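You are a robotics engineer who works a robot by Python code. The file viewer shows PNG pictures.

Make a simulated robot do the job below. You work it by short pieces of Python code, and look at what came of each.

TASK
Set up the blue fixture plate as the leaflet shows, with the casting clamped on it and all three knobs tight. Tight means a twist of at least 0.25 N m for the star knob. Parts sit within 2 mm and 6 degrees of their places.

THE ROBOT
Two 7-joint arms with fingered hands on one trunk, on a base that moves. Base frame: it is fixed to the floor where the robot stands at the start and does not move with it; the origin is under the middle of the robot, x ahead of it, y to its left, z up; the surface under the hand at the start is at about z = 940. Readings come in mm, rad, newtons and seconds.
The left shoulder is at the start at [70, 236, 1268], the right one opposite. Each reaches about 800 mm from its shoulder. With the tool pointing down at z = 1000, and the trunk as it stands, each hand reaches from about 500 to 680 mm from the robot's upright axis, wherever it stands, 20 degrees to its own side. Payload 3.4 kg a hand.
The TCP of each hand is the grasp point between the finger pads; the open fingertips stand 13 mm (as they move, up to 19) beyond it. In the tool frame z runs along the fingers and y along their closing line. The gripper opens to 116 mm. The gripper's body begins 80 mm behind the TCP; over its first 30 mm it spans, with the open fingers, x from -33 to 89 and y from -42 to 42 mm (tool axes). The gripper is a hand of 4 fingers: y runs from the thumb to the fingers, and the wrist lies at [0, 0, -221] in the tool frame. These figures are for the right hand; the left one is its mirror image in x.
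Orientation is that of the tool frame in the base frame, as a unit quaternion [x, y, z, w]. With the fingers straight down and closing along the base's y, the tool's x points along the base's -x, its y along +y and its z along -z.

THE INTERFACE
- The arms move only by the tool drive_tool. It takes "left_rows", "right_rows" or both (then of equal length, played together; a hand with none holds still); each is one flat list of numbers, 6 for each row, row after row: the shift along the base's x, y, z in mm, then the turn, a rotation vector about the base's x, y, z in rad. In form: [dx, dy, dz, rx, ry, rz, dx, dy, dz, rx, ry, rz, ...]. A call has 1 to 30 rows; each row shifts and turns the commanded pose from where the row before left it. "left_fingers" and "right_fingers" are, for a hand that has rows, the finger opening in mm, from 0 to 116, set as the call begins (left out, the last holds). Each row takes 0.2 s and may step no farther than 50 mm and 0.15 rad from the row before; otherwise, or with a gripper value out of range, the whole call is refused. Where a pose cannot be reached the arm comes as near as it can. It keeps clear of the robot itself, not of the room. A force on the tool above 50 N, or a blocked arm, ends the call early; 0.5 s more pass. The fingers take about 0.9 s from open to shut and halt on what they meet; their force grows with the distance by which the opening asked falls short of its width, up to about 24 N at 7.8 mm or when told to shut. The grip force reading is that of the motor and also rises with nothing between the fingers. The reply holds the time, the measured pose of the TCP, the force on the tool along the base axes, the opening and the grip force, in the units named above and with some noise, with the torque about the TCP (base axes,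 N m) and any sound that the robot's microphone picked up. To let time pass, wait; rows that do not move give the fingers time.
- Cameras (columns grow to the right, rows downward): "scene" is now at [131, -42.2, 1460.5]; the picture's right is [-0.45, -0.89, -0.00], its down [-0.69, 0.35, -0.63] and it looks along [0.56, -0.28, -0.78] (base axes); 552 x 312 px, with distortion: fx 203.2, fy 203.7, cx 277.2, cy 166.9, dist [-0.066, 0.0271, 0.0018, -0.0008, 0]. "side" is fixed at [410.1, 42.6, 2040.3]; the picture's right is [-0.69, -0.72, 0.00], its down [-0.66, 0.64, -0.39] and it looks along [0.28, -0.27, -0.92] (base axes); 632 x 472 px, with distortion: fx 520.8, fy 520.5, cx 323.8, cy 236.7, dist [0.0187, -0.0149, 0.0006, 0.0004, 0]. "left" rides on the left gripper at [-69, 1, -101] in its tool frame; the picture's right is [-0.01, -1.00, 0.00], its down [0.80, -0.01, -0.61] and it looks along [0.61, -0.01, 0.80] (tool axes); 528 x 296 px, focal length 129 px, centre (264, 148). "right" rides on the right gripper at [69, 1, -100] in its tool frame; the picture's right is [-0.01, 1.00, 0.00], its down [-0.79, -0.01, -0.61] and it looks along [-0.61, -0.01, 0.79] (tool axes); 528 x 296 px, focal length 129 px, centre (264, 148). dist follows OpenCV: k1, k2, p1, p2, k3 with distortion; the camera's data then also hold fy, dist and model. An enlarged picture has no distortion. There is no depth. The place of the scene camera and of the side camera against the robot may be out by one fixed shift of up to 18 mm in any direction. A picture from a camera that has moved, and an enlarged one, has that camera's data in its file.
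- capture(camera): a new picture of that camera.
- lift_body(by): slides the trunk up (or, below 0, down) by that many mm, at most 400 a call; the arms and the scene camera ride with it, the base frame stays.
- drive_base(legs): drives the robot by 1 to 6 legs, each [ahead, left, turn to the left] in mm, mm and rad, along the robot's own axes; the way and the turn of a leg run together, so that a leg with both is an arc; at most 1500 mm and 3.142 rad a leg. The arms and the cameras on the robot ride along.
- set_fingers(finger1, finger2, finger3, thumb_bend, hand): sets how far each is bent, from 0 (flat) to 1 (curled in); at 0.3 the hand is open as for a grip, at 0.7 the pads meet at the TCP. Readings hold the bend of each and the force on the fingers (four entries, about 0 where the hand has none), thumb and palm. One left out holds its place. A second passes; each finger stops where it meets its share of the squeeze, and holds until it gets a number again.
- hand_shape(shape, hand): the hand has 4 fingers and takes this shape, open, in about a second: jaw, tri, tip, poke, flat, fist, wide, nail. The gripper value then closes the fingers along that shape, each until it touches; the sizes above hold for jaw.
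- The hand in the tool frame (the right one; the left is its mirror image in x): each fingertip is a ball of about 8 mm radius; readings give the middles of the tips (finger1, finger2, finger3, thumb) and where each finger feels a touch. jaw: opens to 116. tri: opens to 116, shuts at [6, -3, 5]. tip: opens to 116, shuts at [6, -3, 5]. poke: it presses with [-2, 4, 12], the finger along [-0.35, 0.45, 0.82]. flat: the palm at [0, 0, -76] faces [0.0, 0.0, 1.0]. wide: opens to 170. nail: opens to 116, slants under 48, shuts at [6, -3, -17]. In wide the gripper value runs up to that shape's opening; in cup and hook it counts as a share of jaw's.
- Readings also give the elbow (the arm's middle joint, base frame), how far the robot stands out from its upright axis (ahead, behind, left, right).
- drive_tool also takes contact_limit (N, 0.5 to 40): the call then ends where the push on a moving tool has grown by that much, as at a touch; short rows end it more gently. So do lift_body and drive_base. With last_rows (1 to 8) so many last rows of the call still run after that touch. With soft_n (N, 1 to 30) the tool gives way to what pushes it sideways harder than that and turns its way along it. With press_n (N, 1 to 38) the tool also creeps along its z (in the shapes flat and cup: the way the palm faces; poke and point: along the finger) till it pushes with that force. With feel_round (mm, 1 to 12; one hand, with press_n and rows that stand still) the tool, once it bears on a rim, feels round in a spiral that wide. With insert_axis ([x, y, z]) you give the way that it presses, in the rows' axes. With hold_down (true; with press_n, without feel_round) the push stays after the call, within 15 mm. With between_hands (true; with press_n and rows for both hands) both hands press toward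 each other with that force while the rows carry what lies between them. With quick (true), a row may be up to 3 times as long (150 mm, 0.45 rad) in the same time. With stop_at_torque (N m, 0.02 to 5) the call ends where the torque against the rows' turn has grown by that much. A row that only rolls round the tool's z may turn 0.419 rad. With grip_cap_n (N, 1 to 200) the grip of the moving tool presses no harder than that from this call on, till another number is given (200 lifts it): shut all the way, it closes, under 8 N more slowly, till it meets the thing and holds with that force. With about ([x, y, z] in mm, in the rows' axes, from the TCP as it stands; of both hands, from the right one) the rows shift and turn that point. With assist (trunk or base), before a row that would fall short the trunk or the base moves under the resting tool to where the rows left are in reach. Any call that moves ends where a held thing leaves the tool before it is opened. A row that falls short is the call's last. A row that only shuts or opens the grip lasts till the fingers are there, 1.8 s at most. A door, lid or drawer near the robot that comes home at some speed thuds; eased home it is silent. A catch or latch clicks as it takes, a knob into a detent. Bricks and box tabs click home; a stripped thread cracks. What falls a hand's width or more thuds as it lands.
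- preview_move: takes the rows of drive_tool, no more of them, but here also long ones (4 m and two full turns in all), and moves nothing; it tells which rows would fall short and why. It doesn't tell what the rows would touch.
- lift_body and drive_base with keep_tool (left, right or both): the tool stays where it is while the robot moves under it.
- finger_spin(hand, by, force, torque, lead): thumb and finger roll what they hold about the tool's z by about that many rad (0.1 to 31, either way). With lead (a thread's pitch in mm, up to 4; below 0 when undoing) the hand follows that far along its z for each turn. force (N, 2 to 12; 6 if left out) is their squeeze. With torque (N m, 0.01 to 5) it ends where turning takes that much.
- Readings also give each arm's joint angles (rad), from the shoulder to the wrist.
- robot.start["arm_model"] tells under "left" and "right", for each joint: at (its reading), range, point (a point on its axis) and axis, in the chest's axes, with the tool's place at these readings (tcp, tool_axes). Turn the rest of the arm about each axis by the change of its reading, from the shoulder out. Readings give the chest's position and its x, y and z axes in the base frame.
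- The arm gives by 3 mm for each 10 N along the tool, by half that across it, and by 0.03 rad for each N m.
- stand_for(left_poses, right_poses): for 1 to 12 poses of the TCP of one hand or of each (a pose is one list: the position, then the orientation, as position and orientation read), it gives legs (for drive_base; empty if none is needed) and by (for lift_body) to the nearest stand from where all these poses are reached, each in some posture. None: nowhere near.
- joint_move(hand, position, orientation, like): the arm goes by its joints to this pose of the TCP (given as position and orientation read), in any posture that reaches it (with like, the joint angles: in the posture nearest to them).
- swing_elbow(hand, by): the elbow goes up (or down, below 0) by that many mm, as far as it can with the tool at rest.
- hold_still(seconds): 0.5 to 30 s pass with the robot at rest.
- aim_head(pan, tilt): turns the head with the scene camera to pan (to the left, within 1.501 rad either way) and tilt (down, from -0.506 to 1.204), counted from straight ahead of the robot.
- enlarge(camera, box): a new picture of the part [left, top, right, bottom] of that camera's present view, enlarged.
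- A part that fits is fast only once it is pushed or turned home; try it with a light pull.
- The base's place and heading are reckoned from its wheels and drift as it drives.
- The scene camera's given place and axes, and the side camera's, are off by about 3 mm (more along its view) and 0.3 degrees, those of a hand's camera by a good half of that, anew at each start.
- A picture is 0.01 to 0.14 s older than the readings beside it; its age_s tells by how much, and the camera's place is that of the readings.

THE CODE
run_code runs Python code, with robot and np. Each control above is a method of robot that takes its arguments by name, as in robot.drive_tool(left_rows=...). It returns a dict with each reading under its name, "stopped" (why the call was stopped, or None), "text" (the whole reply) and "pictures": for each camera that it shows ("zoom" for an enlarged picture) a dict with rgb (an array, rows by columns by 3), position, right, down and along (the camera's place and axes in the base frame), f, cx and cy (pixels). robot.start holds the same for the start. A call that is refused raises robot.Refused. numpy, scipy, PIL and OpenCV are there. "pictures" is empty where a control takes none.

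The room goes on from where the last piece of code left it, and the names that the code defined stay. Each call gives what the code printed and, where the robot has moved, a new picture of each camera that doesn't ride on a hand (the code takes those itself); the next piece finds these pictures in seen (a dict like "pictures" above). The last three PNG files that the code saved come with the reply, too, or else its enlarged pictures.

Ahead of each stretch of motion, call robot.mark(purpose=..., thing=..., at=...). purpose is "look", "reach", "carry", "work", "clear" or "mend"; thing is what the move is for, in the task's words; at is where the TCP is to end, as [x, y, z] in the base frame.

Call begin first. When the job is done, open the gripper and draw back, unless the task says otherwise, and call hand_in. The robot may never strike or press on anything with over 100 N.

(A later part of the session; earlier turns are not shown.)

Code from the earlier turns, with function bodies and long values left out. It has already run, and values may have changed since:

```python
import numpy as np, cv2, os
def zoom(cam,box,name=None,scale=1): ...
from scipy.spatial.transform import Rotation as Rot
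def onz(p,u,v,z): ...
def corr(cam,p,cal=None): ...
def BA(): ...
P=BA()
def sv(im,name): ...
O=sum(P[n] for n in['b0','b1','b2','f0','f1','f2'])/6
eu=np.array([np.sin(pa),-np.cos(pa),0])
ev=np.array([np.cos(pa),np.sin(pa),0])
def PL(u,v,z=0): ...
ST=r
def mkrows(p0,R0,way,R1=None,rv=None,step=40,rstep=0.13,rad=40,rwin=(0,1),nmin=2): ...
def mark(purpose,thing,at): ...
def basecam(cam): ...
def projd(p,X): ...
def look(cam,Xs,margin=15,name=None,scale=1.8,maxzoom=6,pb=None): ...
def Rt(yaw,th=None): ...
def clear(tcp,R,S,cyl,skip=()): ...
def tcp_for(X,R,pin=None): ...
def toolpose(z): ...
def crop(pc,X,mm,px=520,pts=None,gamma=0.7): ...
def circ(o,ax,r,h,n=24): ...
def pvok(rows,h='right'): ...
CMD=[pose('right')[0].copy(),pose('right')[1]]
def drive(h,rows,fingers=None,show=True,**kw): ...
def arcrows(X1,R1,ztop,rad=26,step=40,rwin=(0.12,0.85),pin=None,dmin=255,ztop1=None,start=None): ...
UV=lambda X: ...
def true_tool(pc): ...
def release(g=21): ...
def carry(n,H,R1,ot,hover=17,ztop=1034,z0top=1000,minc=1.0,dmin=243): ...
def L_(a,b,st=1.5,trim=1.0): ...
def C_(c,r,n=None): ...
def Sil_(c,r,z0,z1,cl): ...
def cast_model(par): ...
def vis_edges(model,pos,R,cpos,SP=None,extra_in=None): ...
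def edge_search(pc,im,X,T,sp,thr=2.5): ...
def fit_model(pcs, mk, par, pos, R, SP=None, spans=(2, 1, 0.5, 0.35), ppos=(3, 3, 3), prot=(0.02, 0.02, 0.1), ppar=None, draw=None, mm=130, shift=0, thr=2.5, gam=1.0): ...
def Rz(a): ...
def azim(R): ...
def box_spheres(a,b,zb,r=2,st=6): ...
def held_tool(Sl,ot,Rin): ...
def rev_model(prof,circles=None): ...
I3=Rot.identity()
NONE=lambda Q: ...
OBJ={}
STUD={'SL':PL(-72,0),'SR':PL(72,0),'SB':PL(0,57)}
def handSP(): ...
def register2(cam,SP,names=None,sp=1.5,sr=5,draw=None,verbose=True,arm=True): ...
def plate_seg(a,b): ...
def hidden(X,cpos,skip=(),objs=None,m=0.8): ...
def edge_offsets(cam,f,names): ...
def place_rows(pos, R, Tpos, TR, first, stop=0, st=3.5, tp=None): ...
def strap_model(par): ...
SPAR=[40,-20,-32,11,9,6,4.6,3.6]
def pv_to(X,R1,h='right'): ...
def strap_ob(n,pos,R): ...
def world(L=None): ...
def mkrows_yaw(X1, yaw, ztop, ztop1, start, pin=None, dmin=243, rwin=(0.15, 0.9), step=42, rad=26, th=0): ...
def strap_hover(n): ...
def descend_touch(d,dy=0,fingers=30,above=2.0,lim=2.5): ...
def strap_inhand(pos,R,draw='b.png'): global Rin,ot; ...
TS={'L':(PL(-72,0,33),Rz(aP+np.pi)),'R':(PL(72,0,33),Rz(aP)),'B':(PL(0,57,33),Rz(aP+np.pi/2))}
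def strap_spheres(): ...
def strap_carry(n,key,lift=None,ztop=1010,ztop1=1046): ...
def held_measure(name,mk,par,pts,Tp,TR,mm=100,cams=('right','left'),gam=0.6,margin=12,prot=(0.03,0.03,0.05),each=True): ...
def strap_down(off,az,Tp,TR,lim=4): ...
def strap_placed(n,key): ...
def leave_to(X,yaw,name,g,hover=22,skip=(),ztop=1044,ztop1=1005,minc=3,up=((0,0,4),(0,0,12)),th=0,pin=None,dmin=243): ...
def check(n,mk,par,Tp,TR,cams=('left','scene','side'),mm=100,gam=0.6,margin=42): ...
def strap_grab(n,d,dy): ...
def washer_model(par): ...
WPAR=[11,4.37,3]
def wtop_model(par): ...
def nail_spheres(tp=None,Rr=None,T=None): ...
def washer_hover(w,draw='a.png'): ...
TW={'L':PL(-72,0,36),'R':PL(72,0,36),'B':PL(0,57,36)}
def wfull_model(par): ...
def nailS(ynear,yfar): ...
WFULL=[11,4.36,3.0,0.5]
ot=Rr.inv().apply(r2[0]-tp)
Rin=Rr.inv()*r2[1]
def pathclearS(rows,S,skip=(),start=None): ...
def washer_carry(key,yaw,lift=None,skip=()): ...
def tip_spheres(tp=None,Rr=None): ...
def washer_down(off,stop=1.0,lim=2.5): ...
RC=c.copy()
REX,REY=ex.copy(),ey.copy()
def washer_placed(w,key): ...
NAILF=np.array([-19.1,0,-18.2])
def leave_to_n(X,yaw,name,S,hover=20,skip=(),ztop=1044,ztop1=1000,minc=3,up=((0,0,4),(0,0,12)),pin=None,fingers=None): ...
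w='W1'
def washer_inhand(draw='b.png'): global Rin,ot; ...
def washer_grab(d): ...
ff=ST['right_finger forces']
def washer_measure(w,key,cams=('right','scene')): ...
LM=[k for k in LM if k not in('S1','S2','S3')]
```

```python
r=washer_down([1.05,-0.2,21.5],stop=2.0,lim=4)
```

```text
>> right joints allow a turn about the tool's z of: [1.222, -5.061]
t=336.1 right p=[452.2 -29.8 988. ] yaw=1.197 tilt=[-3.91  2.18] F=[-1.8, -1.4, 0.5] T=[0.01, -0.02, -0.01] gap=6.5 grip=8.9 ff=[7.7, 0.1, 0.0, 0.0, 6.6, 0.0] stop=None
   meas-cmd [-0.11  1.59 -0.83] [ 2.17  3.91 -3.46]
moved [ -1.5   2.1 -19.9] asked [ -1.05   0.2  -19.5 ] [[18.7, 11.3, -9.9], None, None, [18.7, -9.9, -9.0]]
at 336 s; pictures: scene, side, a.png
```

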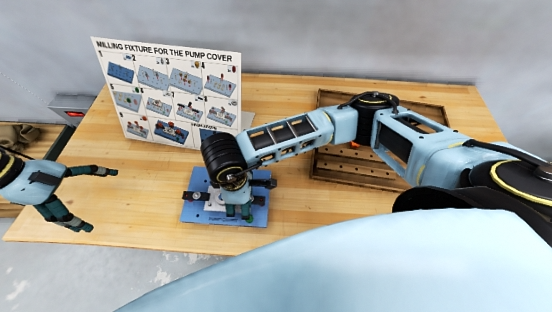

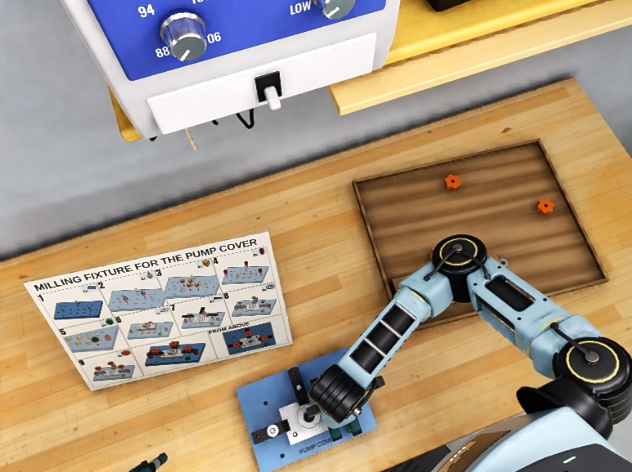

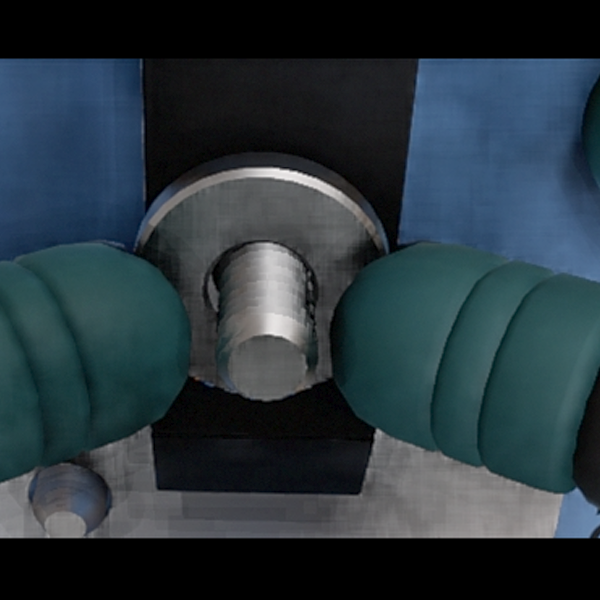

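```python
release(32); washer_placed(w,'R'); wprev=w; w='W2'; CUR=w
PIN=NAILF.copy(); PAIR='far'
leave_to_n(P[w]+[0,0,6.3]+0.8*REX,1.053,'washer',nailS(24,24),hover=22)
check(wprev,wfull_model,WFULL,TW['R'],I3,mm=44,gam=1.0,margin=20)
d=washer_hover(w,draw='b.png')
z=look('right',[P[w]],margin=40); pc=corr('right',z); tp,Rr=toolpose(z)
e_=np.array([RC+100.8*REX+b*REY for b in np.linspace(-12.8,15.2,15)])
sv(crop(pc,P[w],80,px=700,pts=np.vstack([e_,e_-[0,0,12]])),'c.png')
```

```text
>> right joints allow a turn about the tool's z of: [1.222, -5.061]
t=337.5 right p=[453.6 -31.1 987.3] yaw=1.197 tilt=[-3.91  2.18] F=[-1.0, -0.2, 0.0] T=[-0.02, 0.02, 0.04] gap=31.6 grip=0.1 ff=[0.0, 0.0, 0.1, 0.1, 0.0, 0.1] stop=None
   meas-cmd [ 1.29  0.29 -1.53] [ 2.17  3.91 -3.46]
None
arc rows 15 bow 10 wrist d 244.0 354.0
clear (np.float64(13.7), 'rackB:160', 15) True 18
  >> right joints allow a turn about the tool's z of: [2.269, -3.665]
t=342.2 right p=[ 405.5 -541.   959.3] yaw=1.054 tilt=[-0.28  4.46] F=[-1.0, -0.1, 0.4] T=[0.0, 0.01, 0.04] gap=31.6 grip=0.1 ff=[0.0, 0.1, 0.0, 0.0, 0.0, 0.0] stop=None
   meas-cmd [ 1.76 -0.29 -0.33] [4.46 0.28 1.42]
W1 off [ 0.48 -0.2   0.75] az 0.0005189515552714852 axis [-2.76 48.59] (0.45358969043672476, [123, 137, 154])
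W2 off map [-0.25  3.39 -3.19] (0.2202314371746369, [88]) delta [ -1.55   4.25 -24.65] tool z [  -2.71    5.32 -999.98]
at 342 s; pictures: scene, side, a.png, b.png, c.png
```

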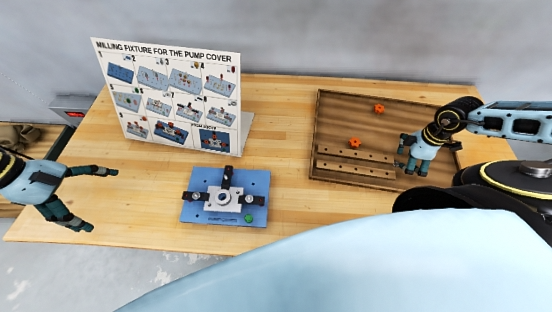

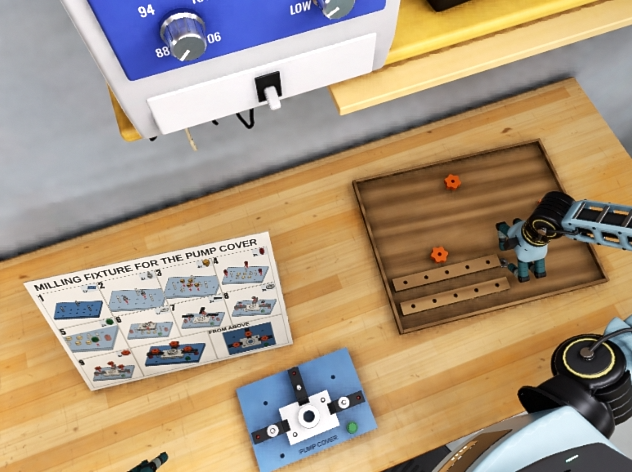

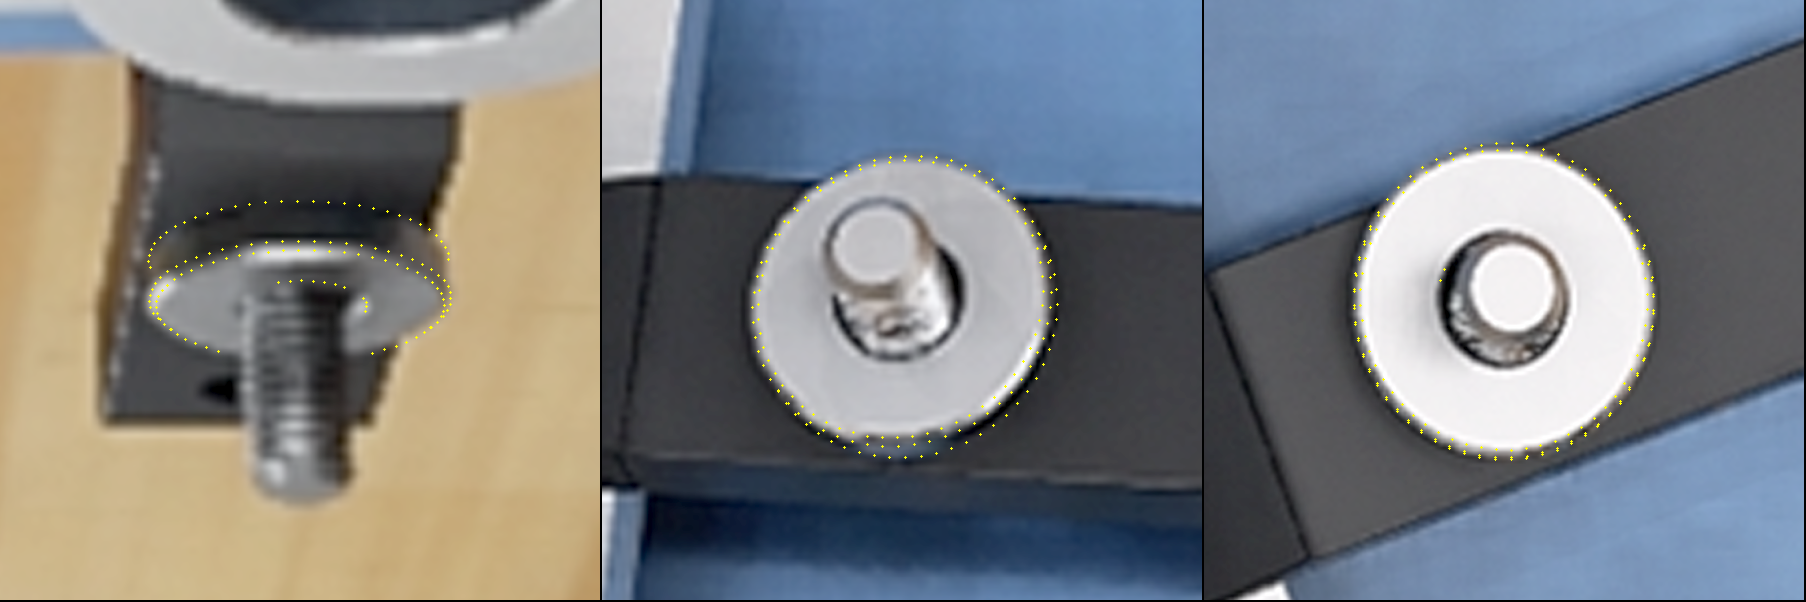

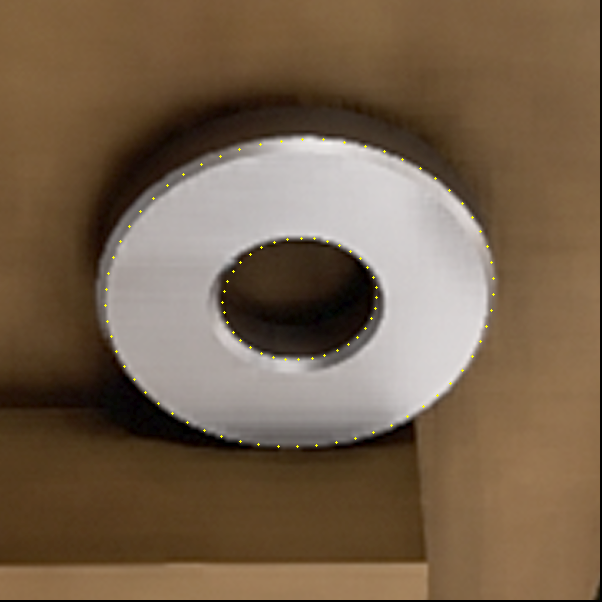

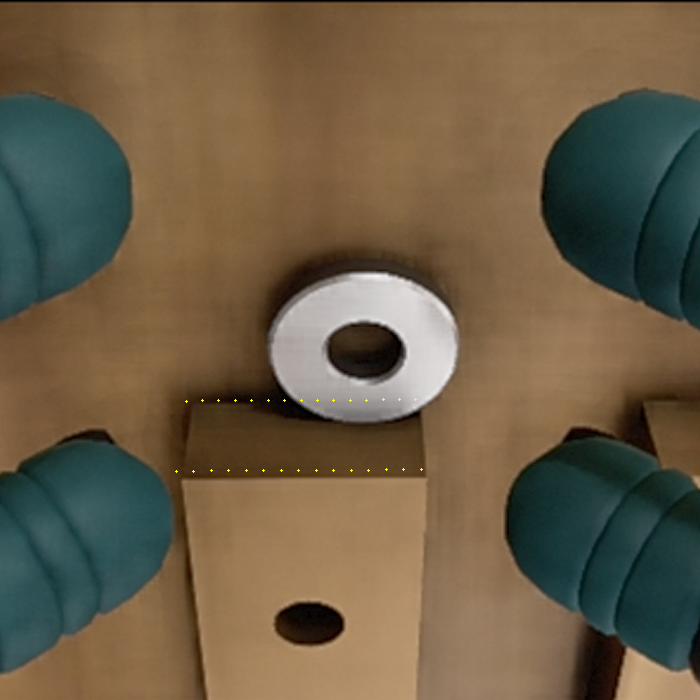

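```python
def box_model(par):
    a,b,h=par
    def edges(cl):
        return np.vstack([L_([0,-b,0],[0,b,0],1.0),L_([0,-b,-h],[0,b,-h],1.0),L_([0,b,0],[-a,b,0],1.0),L_([0,-b,0],[-a,-b,0],1.0),L_([0,b,0],[0,b,-h],1.0),L_([0,-b,0],[0,-b,-h],1.0),C_([-26,0,0],4.5,30)])
    return edges,lambda Q:(Q[:,0]<-.1)&(abs(Q[:,1])<b-.1)&(Q[:,2]<-.1)&(Q[:,2]>-h)
z=look('right',[P[w],P[w]-35*REX+[0,0,9]],margin=16); pc=corr('right',z); tp,Rr=toolpose(z); Xp=tp+Rr.apply(PIN); SPn=nail_spheres(tp,Rr)
rb=fit_model([pc],box_model,[30,14,12],RC+100.8*REX+1.2*REY,Rz(np.arctan2(REX[1],REX[0])),SP=np.vstack([SPn,np.r_[P[w],11]]),spans=(2,1,0.5,0.3),ppos=(3,3,1.5),prot=(0.003,0.003,0.02),draw='c.png',mm=70)
print('rack end',rb[0],rb[3:5])
for zz in(949.5,rb[0][2]-8.5):
    r1=fit_model([pc],wtop_model,WPAR,np.r_[P[w][:2]+[-1.5,0.5],zz],I3,SP=SPn,spans=(2,1,0.5,0.3),ppos=(3,3,0.02),prot=(0.002,0.002,0.001))
    r2=fit_model([pc],wfull_model,WFULL,r1[0],I3,SP=SPn,spans=(0.5,0.3,0.25,0.2),ppos=(1,1,0.3),prot=(0.002,0.002,0.001),draw='b.png',mm=34)
    print(r1[0],r2[0],r2[3:5],'from rack end',(r2[0]-rb[0])@REX,'delta',r2[0]+[0,0,6.3]-Xp)
print('pinch from rack end',(Xp-rb[0])@REX,ST['right_fingertips'])
```

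```text
rack end [ 423.85 -516.02  958.6 ] (0.10874859744209801, [142])
[ 412.26 -522.48  949.5 ] [ 412.41 -522.23  949.22] (0.17059387029773718, [214]) from rack end 11.061682103515809 delta [ -2.48   2.06 -21.77]
[ 412.03 -522.9   950.1 ] [ 412.42 -522.22  949.2 ] (0.1762023570991938, [213]) from rack end 11.04553189140284 delta [ -2.47   2.07 -21.78]
pinch from rack end 11.622855807836162 [[18.8, 24.0, -16.6], [-19.0, 23.3, -17.7], [-19.6, -23.6, -17.1], [18.2, -23.9, -16.4]]
at 342 s; pictures: c.png, b.png
```

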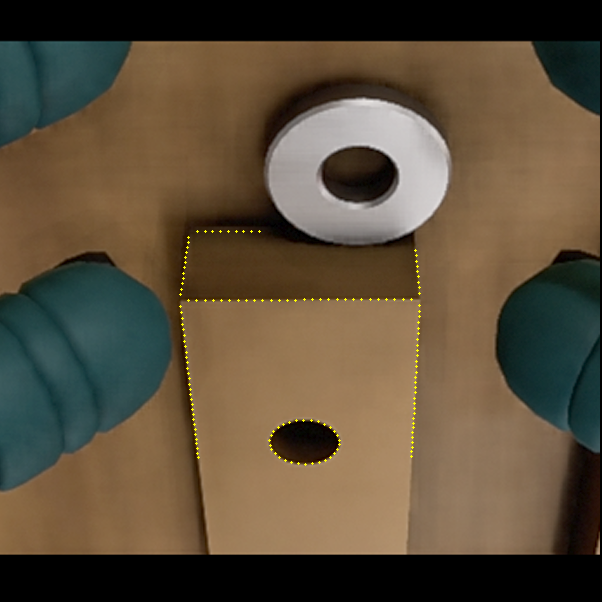

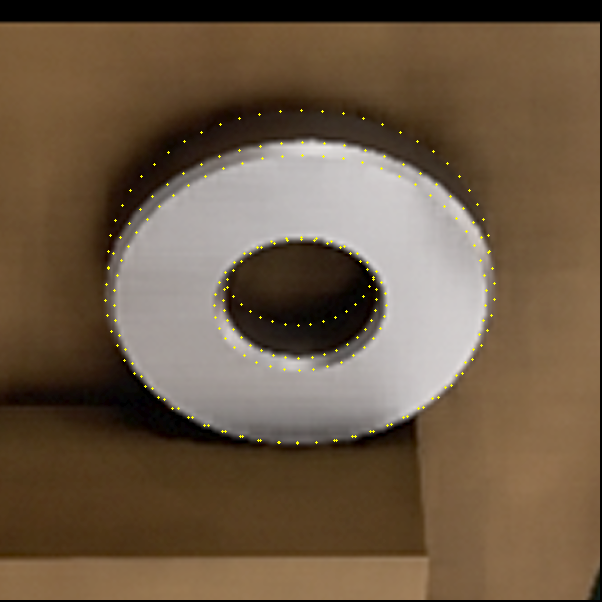

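```python
d=np.array([-2.48,2.06,-21.8])+0.45*REX
dd=d+[0,0,1.2]; drive('right',mkrows(np.zeros(3),Rot.identity(),[dd*[1,1,0.45],dd],step=8,rad=6))
drive('right',np.zeros((3,6)),press_n=3); print(ST.get('right_touch'))
res=washer_inhand('a.png')
if abs(ot[0]-PIN[0])<1.8 and abs(ot[1])<3:
    drive('right',np.zeros((10,6)),fingers=0,grip_cap_n=9,press_n=3); print(ST.get('right_touch'),ST['right_fingertips'])
    res=washer_inhand()
```

```text
>> right joints allow a turn about the tool's z of: [2.269, -3.665]
t=343.4 right p=[ 402.7 -538.6  939.4] yaw=1.054 tilt=[-0.28  4.46] F=[0.4, 0.3, -0.4] T=[-0.04, -0.01, 0.01] gap=31.6 grip=0.0 ff=[0.0, 0.0, 0.1, 0.1, 0.1, 0.0] stop=None
   meas-cmd [1.66 0.44 0.37] [4.46 0.28 1.42]
  >> right joints allow a turn about the tool's z of: [2.269, -3.665]
t=344.2 right p=[ 402.4 -538.3  938. ] yaw=1.054 tilt=[-0.28  4.46] F=[0.2, -0.8, 3.4] T=[-0.06, 0.05, 0.01] gap=31.9 grip=0.1 ff=[0.9, 0.1, 0.0, 0.0, 1.7, 0.0] stop=None
   (resync)
[[19.8, 23.9, -8.0], None, None, [18.1, -21.8, -8.2]]
washer [ 412.7  -521.89  949.86] axis [  -1.03   -0.07 1000.  ] in tool [-18.97  -0.   -11.35] (0.135922267548814, [217])
  >> right joints allow a turn about the tool's z of: [2.269, -3.665]
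  >> stopped in row 10 (right hand): the held thing left the tool; the commanded pose is now the measured one
t=346.6 right p=[ 401.9 -538.3  938.1] yaw=1.054 tilt=[-0.28  4.46] F=[1.5, -0.3, 2.6] T=[0.03, -0.04, 0.0] gap=2.6 grip=9.4 ff=[0.0, 5.4, 5.7, 0.0, 0.0, 0.0] stop=stopped in row 10 (right hand): the held thing left the tool; the commanded pose is now the measured one
   (resync)
[None, [-20.4, 11.2, -11.0], [-17.5, -10.9, -9.9], None] [[18.6, 7.3, -17.6], [-19.4, 13.5, -18.7], [-18.5, -13.6, -18.5], [19.0, -4.5, -17.7]]
washer [ 413.74 -521.65  949.61] axis [  -1.82   -2.02 1000.  ] in tool [-19.18   0.02 -11.28] (0.1283022731971162, [145])
at 347 s; pictures: scene, side, a.png, b.png
```

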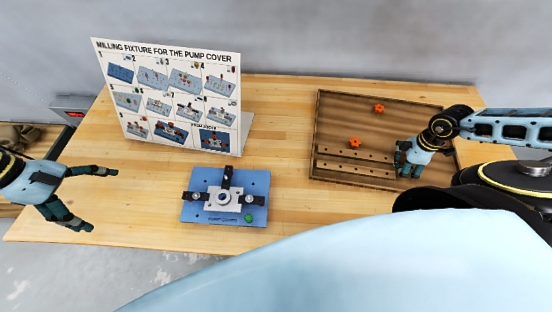

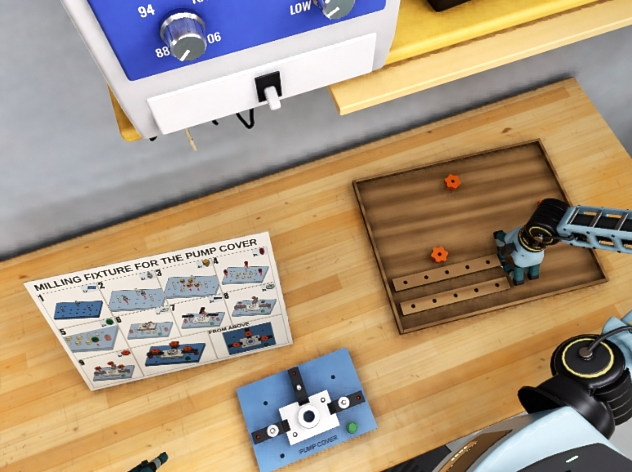

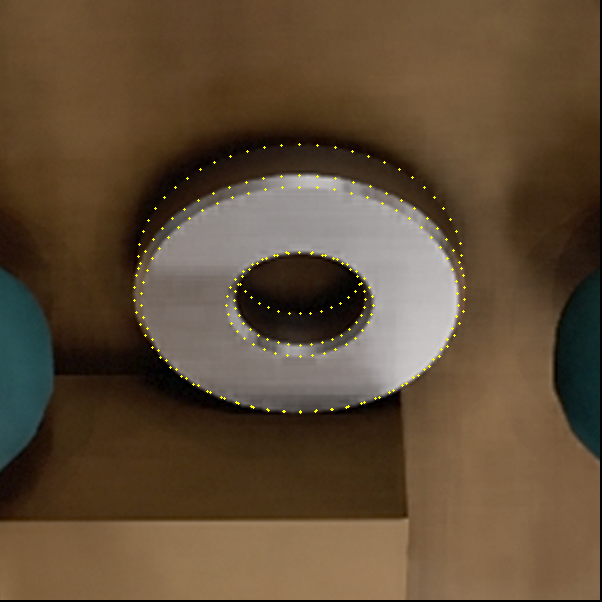

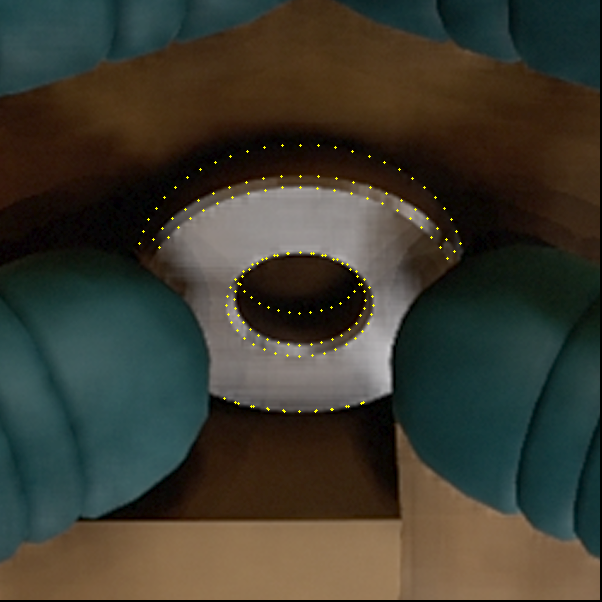

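```python
mark('carry','washer',TW['B']+[0,0,-11])
drive('right',[[*(0.8*REX[:2]),3,0,0,0],[*(1.2*REX[:2]),6,0,0,0],[0,0,8,0,0,0]]); print(ST.get('right_touch'),ST['right_fingertips'])
res=washer_inhand()
```

```text
>> right joints allow a turn about the tool's z of: [2.269, -3.665]
t=347.7 right p=[ 401.3 -541.   953.5] yaw=1.054 tilt=[-0.28  4.46] F=[1.0, -0.8, 0.3] T=[0.03, -0.01, -0.02] gap=1.9 grip=8.7 ff=[0.0, 5.9, 6.0, 0.0, 0.0, 0.0] stop=None
   meas-cmd [ 0.39 -0.96 -1.6 ] [0. 0. 0.]
[None, [-19.5, 10.5, -10.3], [-17.5, -11.0, -9.6], None] [[18.5, 6.2, -19.1], [-18.8, 12.7, -18.0], [-18.6, -13.3, -17.3], [18.4, -5.6, -18.9]]
washer [ 411.3  -523.69  963.71] axis [ -9.55   0.47 999.95] in tool [-19.55   0.08 -10.21] (0.14516587570356515, [130])
at 348 s; pictures: scene, side, b.png
```

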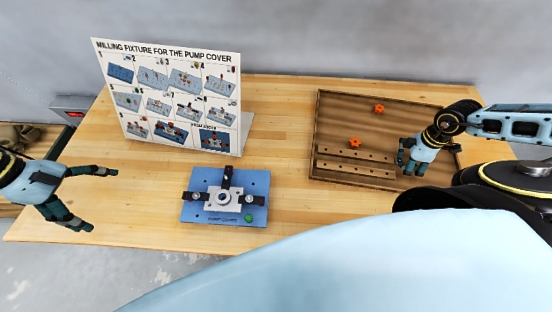

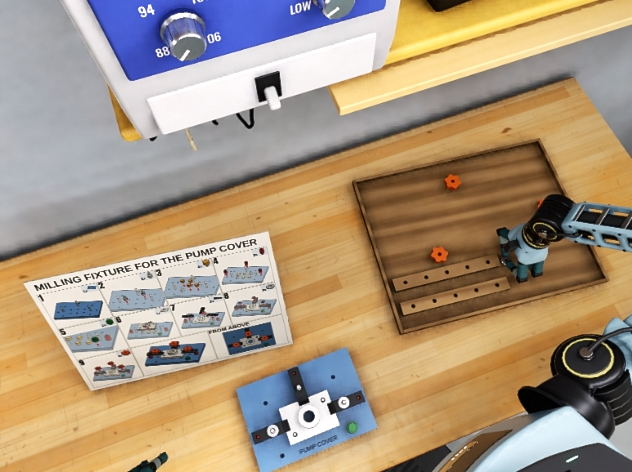

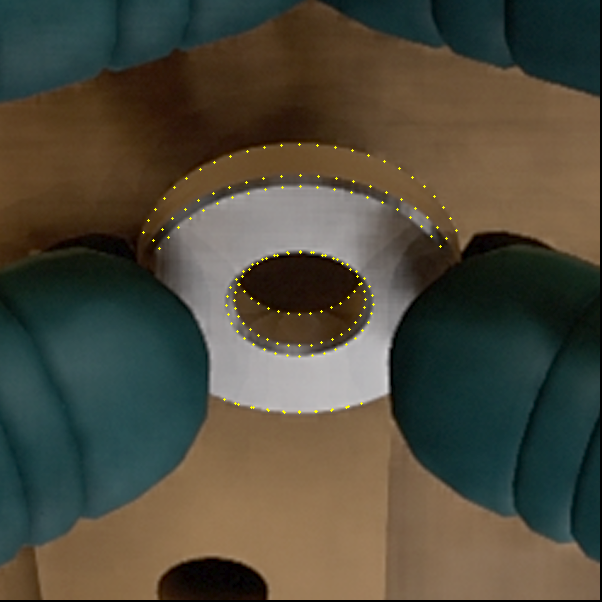

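```python
def washer_carry(key,yaw,lift=None,skip=()):
    R1=Rt(yaw,0); p,R=CMD; lift=np.zeros((0,6)) if lift is None else np.array(lift,float); st=(p+lift[:,:3].sum(0),R)
    rows=arcrows(TW[key]+[0,0,25.5],R1,1000,ztop1=1040,start=st,dmin=243,pin=ot,rwin=(0.1,0.85),step=38,rad=20)
    rows=np.vstack([rows,[0,0,-2.5,0,0,0],np.zeros((1,6))]); S=np.vstack([nailS(5,13),[np.r_[ot+[dx,0,1.5],2] for dx in(-9,0,9)]])
    c=pathclearS(rows,S,skip,st); c2=pathclearS(rows[:-4],S,skip,st); rows=np.vstack([lift,rows]); ok=pvok(rows); print('clear',c,c2,ok,len(rows)); assert ok and c[0]>3
    mark('carry','washer',tcp_for(TW[key],R1,ot)); r=drive('right',rows); print(ST.get('right_touch'))
washer_carry('B',1.45)
res=washer_measure(w,'B',cams=('right','left','scene'))
```

```text
arc rows 17 bow 0 wrist d 260.0 408.0
clear (np.float64(5.1), 'SB', 17) (np.float64(11.4), 'rackB:178', 0) True 19
  >> right joints allow a turn about the tool's z of: [1.571, -4.538]
t=352.8 right p=[ 525.3  -24.2 1008.4] yaw=1.452 tilt=[ 2.82 -0.17] F=[0.1, 0.1, -0.4] T=[-0.02, 0.01, 0.0] gap=0.0 grip=9.0 ff=[0.0, 0.0, 0.0, 0.0, 0.1, 0.1] stop=None
   meas-cmd [ 1.23  0.65 -0.99] [-0.17 -2.82  1.96]
None
right reg2 [('BR', 40), ('PB', 13), ('R2', 24), ('R3', 39), ('G', 83), ('eF3', 28), ('eR1', 25), ('eR2', 24), ('eB3', 34), ('eB2', 24), ('tSR', 19)] [ 0.54 -0.31 -0.47 -1.46  1.96 -1.9 ] med px 0.31
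left reg2 [('BL', 40), ('FL', 40), ('PA', 47), ('R1', 69), ('R2', 62), ('G', 143), ('SB', 38), ('eF1', 40), ('eF2', 40), ('eF3', 40), ('eR1', 18), ('eR2', 27), ('eB2', 29), ('eL2', 42), ('eL1', 41), ('tSL', 29), ('tSR', 28)] [-0.3   0.31 -1.27 -2.67 -1.19 -0.66] med px 0.23
scene reg2 [('BL', 40), ('BR', 40), ('FL', 40), ('PA', 20), ('PB', 20), ('R1', 41), ('R3', 36), ('G', 157), ('eF1', 40), ('eF2', 40), ('eF3', 40), ('eR1', 41), ('eR2', 42), ('eB3', 40), ('eL2', 40), ('eL1', 30), ('tSL', 27), ('tSR', 28)] [-1.1   0.03 -0.66 -0.9  -2.08  1.17] med px 0.22
by tool [ 0.82  0.11 21.15]
off [ 0.72  1.64 20.54] axis [ 29.43 -89.05] (0.41344755425278784, [54])
off [ 0.87  0.36 21.39] axis [-26.52   1.4 ] (0.48853410662579505, [50, 120, 9])
at 353 s; pictures: scene, side, a.png, c.png
```

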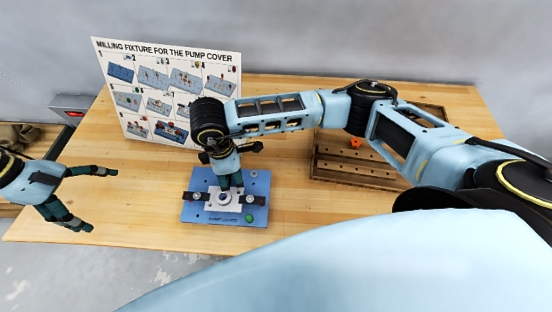

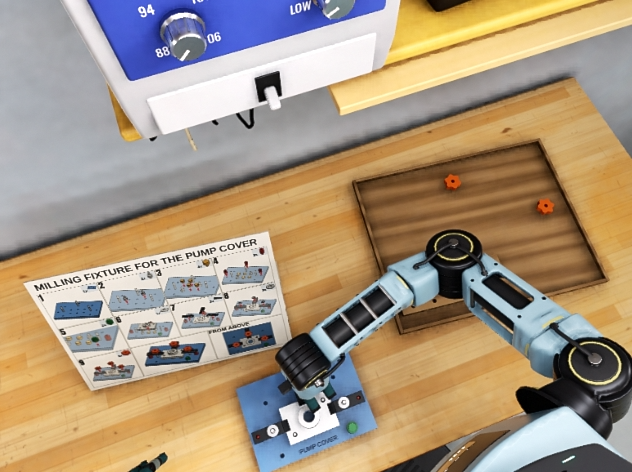

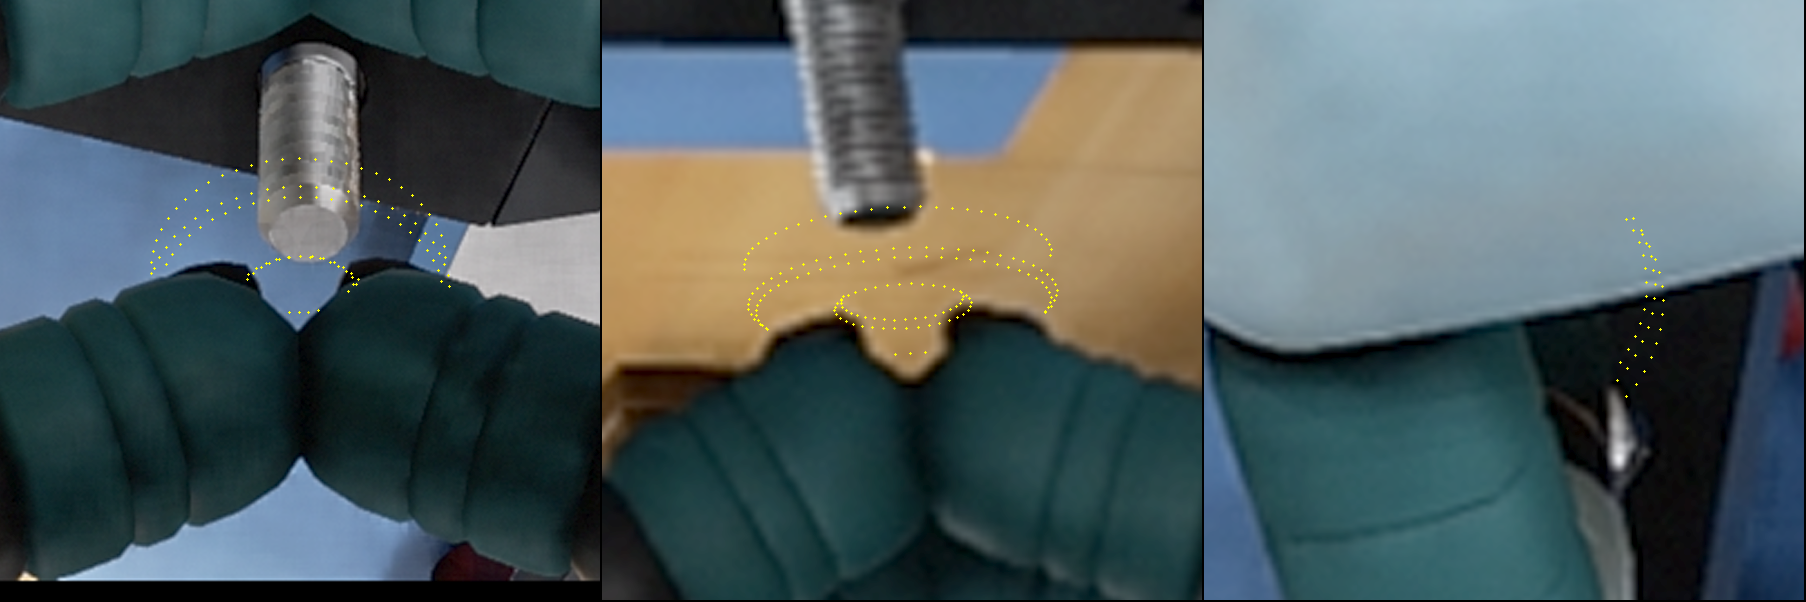

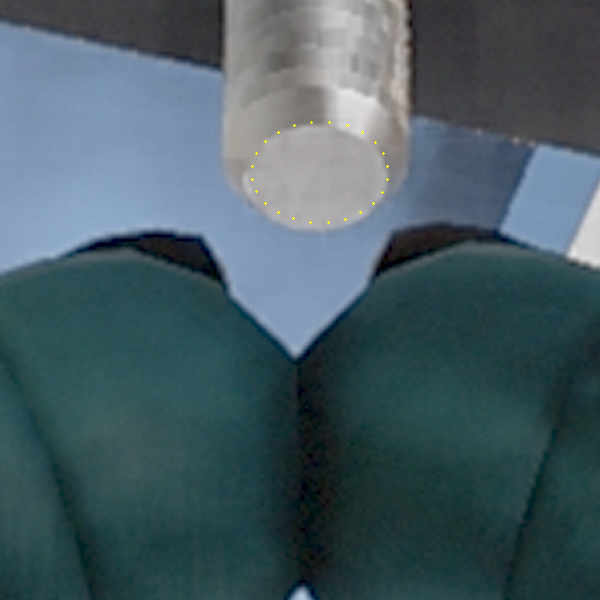

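```python
print(ST['text'][-900:])
del OBJ[w]
zoom('scene',[200,150,292,202],'a.png',2)
zoom('right',[0,0,528,296],'b.png',2)
zoom('side',[290,320,400,402],'c.png',1.6)
```

```text
282.8, 458.9, 1320.6]
right_position: [525.3, -24.2, 1008.4]
right_orientation: [-0.664, 0.748, -0.001, 0.001]
right_wrist_force: [0.1, 0.1, -0.4]
right_wrist_torque: [-0.02, 0.01, 0.0]
right_finger_gap: 0.0
right_finger_force: 9.0
right_shape: nail
right_bend: [0.76, 0.77, 0.77, 0.56]
right_finger forces: [0.0, 0.0, 0.0, 0.0, 0.1, 0.1]
right_fingertips: [[19.4, 5.4, -17.5], [-19.3, 7.2, -21.4], [-18.8, -7.3, -21.1], [19.4, -4.3, -18.1]]
right_joint angles: [1.107, 0.269, -1.435, 1.791, -2.012, 1.665, 1.587]
right_elbow: [463.4, -325.8, 1214.3]
right joints allow a turn about the tool's z of: [1.571, -4.538]
trunk travel left (down, up): [-838.0, 102.0]
robot x, y, heading: [150.6, -45.5, -0.008]
stands out: [469.0, 263.0, 568.0, 333.0]
chest position: [154.3, -42.3, 1331.1]
chest axes: [[1.0, -0.0012, -0.0024], [0.0012, 1.0, -0.0014], [0.0024, 0.0014, 1.0]]
head pan, tilt: [-0.349, 1.1]
at 353 s; pictures: a.png, b.png, c.png
```

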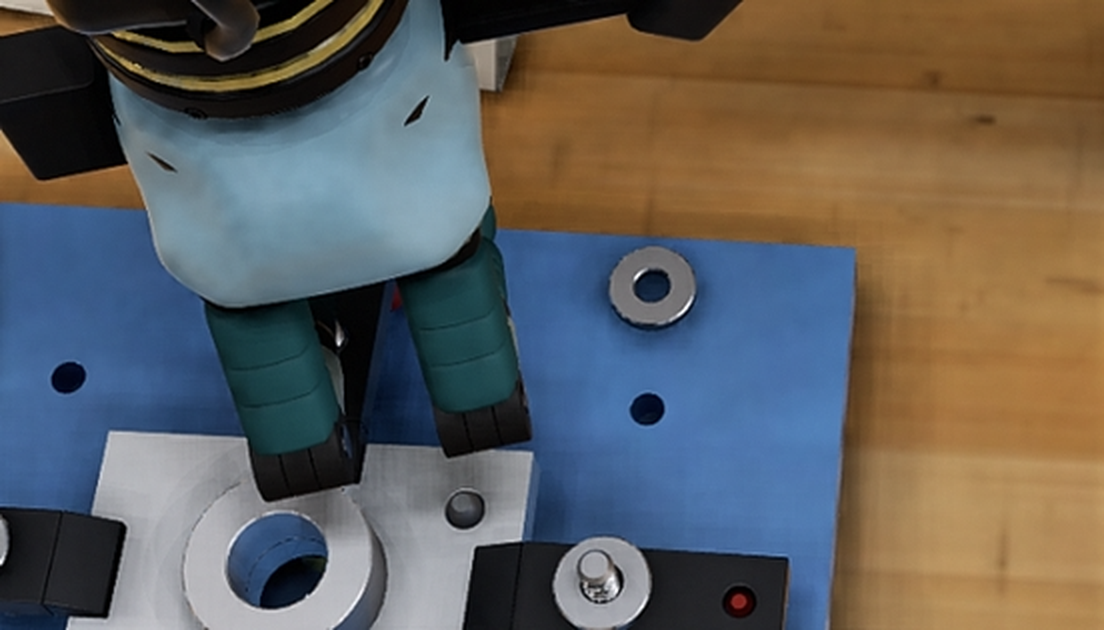

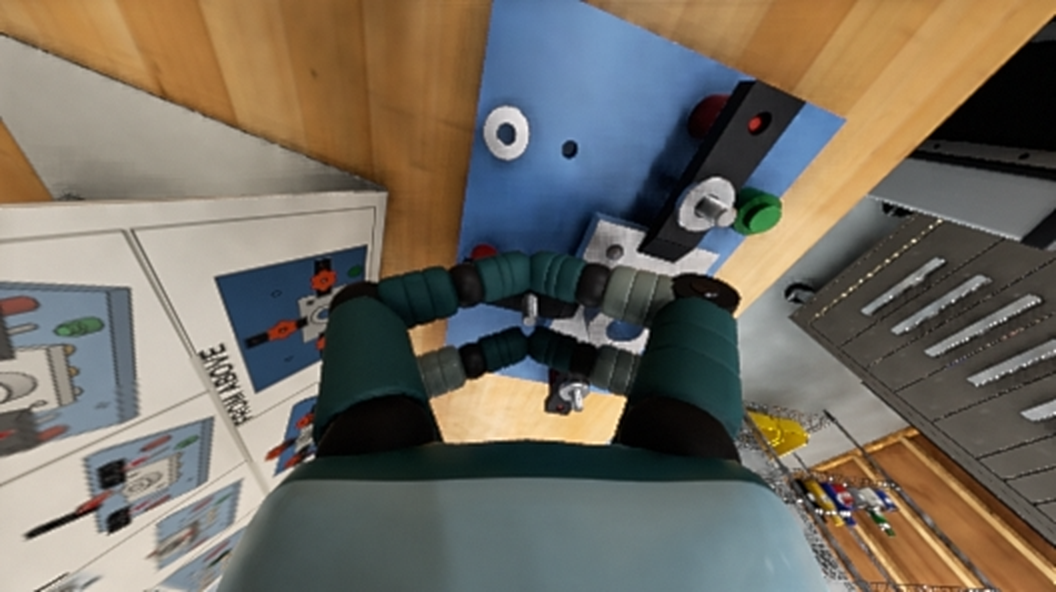

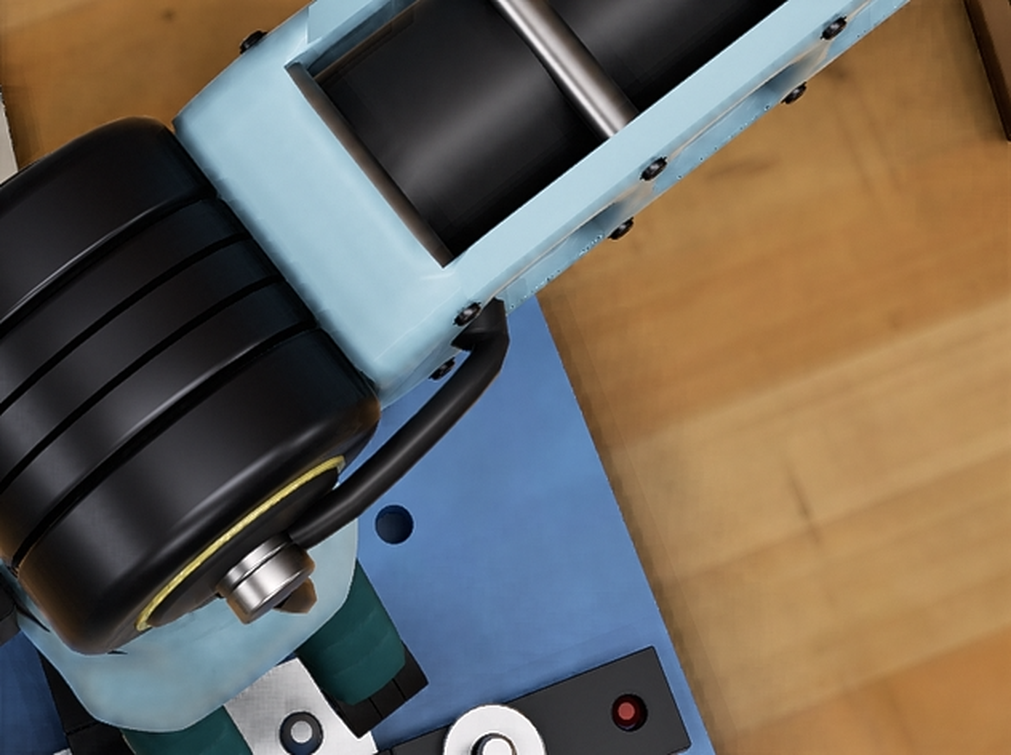

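```python
SP=handSP(); fr=register2('right',SP,LM); fc=register2('scene',SP,LM)
X0=PL(70,90,3.5); zr=fr(look('right',[X0],margin=20)); zc=fc(look('scene',[X0],margin=30))
r1=fit_model([zr,zc],wtop_model,WPAR,X0,I3,spans=(5,3,2,1,0.5),ppos=(5,5,0.3),prot=(0.002,0.002,0.001))
r2=fit_model([zr,zc],wfull_model,WFULL,r1[0],I3,spans=(0.6,0.4,0.3),ppos=(1,1,1),prot=(0.02,0.02,0.001),draw='a.png',mm=40)
print(r2[0],UV(r2[0]),r2[1].apply([0,0,1]),r2[3:5]); WP=r2[0].copy()
Wd=world(); ys=np.arange(1.5,2.95,0.1); print(ys.round(1))
for g in(24,21.5):
    print(np.array([min(clear(tcp_for(WP+[0,0,6.3],Rt(y,0),NAILF),Rt(y,0),nailS(*gg),Wd)[0] for gg in((g,g),(5,13))) for y in ys]).round(0).astype(int))
    print('back nail v',np.array([max(UV(WP+Rt(y,0).apply([s_*4,t_*(g-0.5),0]))[1] for s_ in(1,-1) for t_ in(1,-1)) for y in ys]).round(0).astype(int))
```

```text
right reg2 [('BR', 40), ('PB', 14), ('R2', 24), ('R3', 40), ('G', 82), ('eF3', 28), ('eR1', 25), ('eR2', 24), ('eB3', 34), ('eB2', 24), ('tSR', 20), ('tSB', 27)] [ 0.62 -0.34 -0.6  -1.35  2.66 -1.97] med px 0.38
scene reg2 [('BL', 40), ('BR', 40), ('FL', 40), ('PA', 21), ('PB', 19), ('R1', 41), ('R3', 36), ('G', 157), ('eF1', 40), ('eF2', 40), ('eF3', 40), ('eR1', 41), ('eR2', 42), ('eB3', 40), ('eL2', 40), ('eL1', 30), ('tSL', 27), ('tSR', 28)] [-1.04 -0.   -0.65 -0.86 -1.97  1.19] med px 0.22
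[527.72 -82.28 963.12] [ 70.01  88.74 963.12] [-0.02 -0.02  1.  ] (0.26135148583546586, [197, 217])
[1.5 1.6 1.7 1.8 1.9 2.  2.1 2.2 2.3 2.4 2.5 2.6 2.7 2.8 2.9]
[  6   8   3   7  12  17 -10  -6  -1   4   0  -5  -6  -6 -23]
back nail v [112 112 111 110 109 107 106 104 102 100  98  96  94  94  97]
[  7   9   4   8  12  17  22  -5   0   5   0  -4  -6  -5 -23]
back nail v [110 109 109 108 107 106 104 103 101  99  97  96  93  94  96]
at 353 s; pictures: a.png
```

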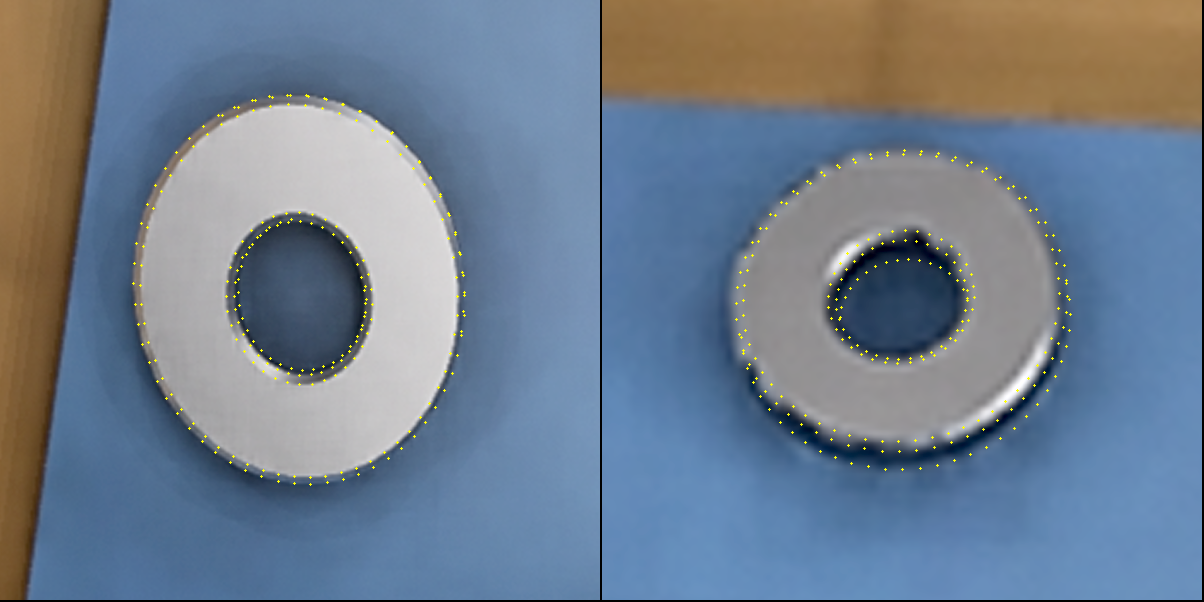

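```python
pb=fr(basecam('right'))
print('corner',UV(onz(pb,387/2,191/2,940.5)))
# the leaflet's right edge, as drawn by my model, over the pictures
E=np.array([PL(18,152+0.58*h,h-20) for h in np.arange(0,260,10)]); B=np.array([PL(u,152-0.137*(u-18),-20) for u in np.arange(18,-200,-10)])
im=cv2.resize(np.asarray(pb['rgb']).astype(np.uint8),None,fx=2,fy=2,interpolation=cv2.INTER_CUBIC)
for uv in projd(pb,np.vstack([E,B]))*2: cv2.circle(im,(int(uv[0]),int(uv[1])),2,(255,0,0),-1)
sv(im,'a.png')
ps=corr('side',basecam('side')); im=cv2.resize(np.asarray(ps['rgb']).astype(np.uint8),None,fx=2,fy=2,interpolation=cv2.INTER_CUBIC)
for uv in projd(ps,np.vstack([E,B]))*2: cv2.circle(im,(int(uv[0]),int(uv[1])),2,(255,0,0),-1)
sv(im[400:,:900],'b.png')
```

```text
corner [ 17.73 154.07 940.5 ]
at 353 s; pictures: a.png, b.png
```

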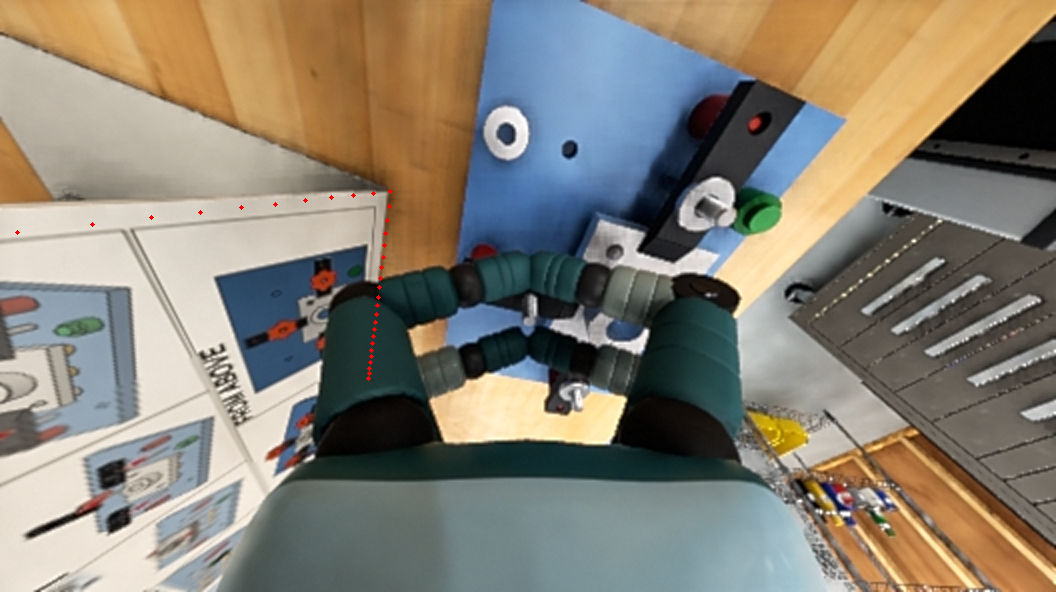

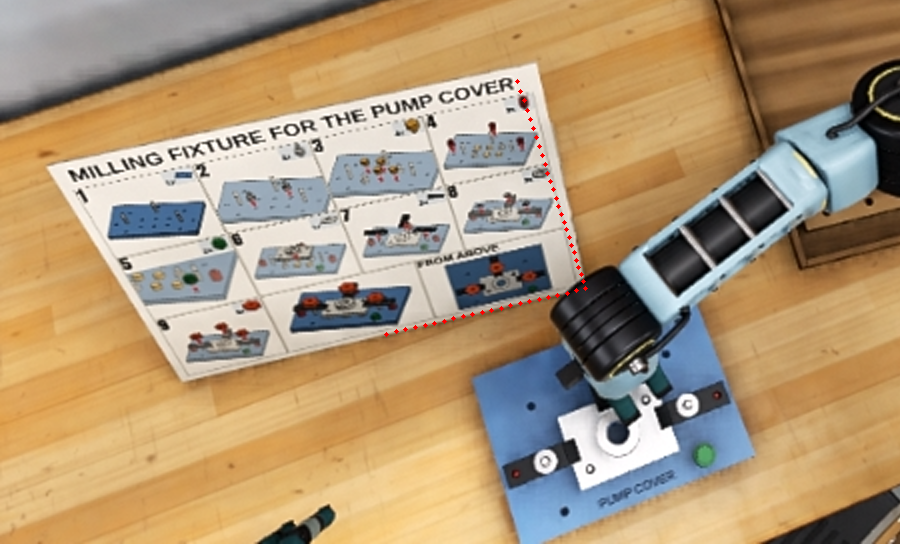

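```python
def clear(tcp,R,S,cyl,skip=()):
    C=tcp+R.apply(S[:,:3]); names=[n for n in cyl if n.split(':')[0] not in skip]; A=np.array([cyl[n] for n in names])
    dh=np.hypot(C[:,None,0]-A[None,:,0],C[:,None,1]-A[None,:,1])-A[None,:,2]; dz=C[:,None,2]-A[None,:,3]
    d=np.where((dh>0)&(dz>0),np.hypot(dh,dz),np.maximum(dh,dz))-S[:,3:4]; k=np.unravel_index(d.argmin(),d.shape); best=(d.min(),names[k[1]])
    uu=(C-O)@eu; vv=(C-O)@ev; h=C[:,2]-940
    d=np.hypot(np.maximum(0,(150-0.137*(uu-18)+0.53*h-vv)*0.875),np.maximum(0,uu-21-0.09*h))-S[:,3]
    if d.min()<best[0]: best=(d.min(),'leaflet')
    return best
print(ys.round(1)); print(np.array([min(clear(tcp_for(WP+[0,0,6.3],Rt(y,0),NAILF),Rt(y,0),nailS(*gg),Wd)[0] for gg in((22.5,22.5),(5,13))) for y in ys]).round(0).astype(int))
yw=2.23; P['W2']=WP+[0,0,0.3]; X=P['W2']+[0,0,6.3]
p,R=CMD; X0=p+R.apply(PIN)
rows=arcrows(X+[0,0,20],Rt(yw,0),1032,ztop1=1026,dmin=243,rwin=(0.05,0.7),step=22,rad=22); rows=np.vstack([rows,np.zeros((1,6))])
print(pathclearS(rows,nailS(22.5,22.5)),pathclearS(rows,nailS(6,6)),pvok(rows),len(rows))
```

```text
[1.5 1.6 1.7 1.8 1.9 2.  2.1 2.2 2.3 2.4 2.5 2.6 2.7 2.8 2.9]
[ 7  9 12 15 19 14 12 13 11  5  0 -4 -6 -6 -6]
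arc rows 12 bow 0 wrist d 385.0 407.0
(np.float64(17.9), 'SB', 0) (np.float64(8.8), 'SB', 0) True 13
at 353 s; pictures: scene, side
```

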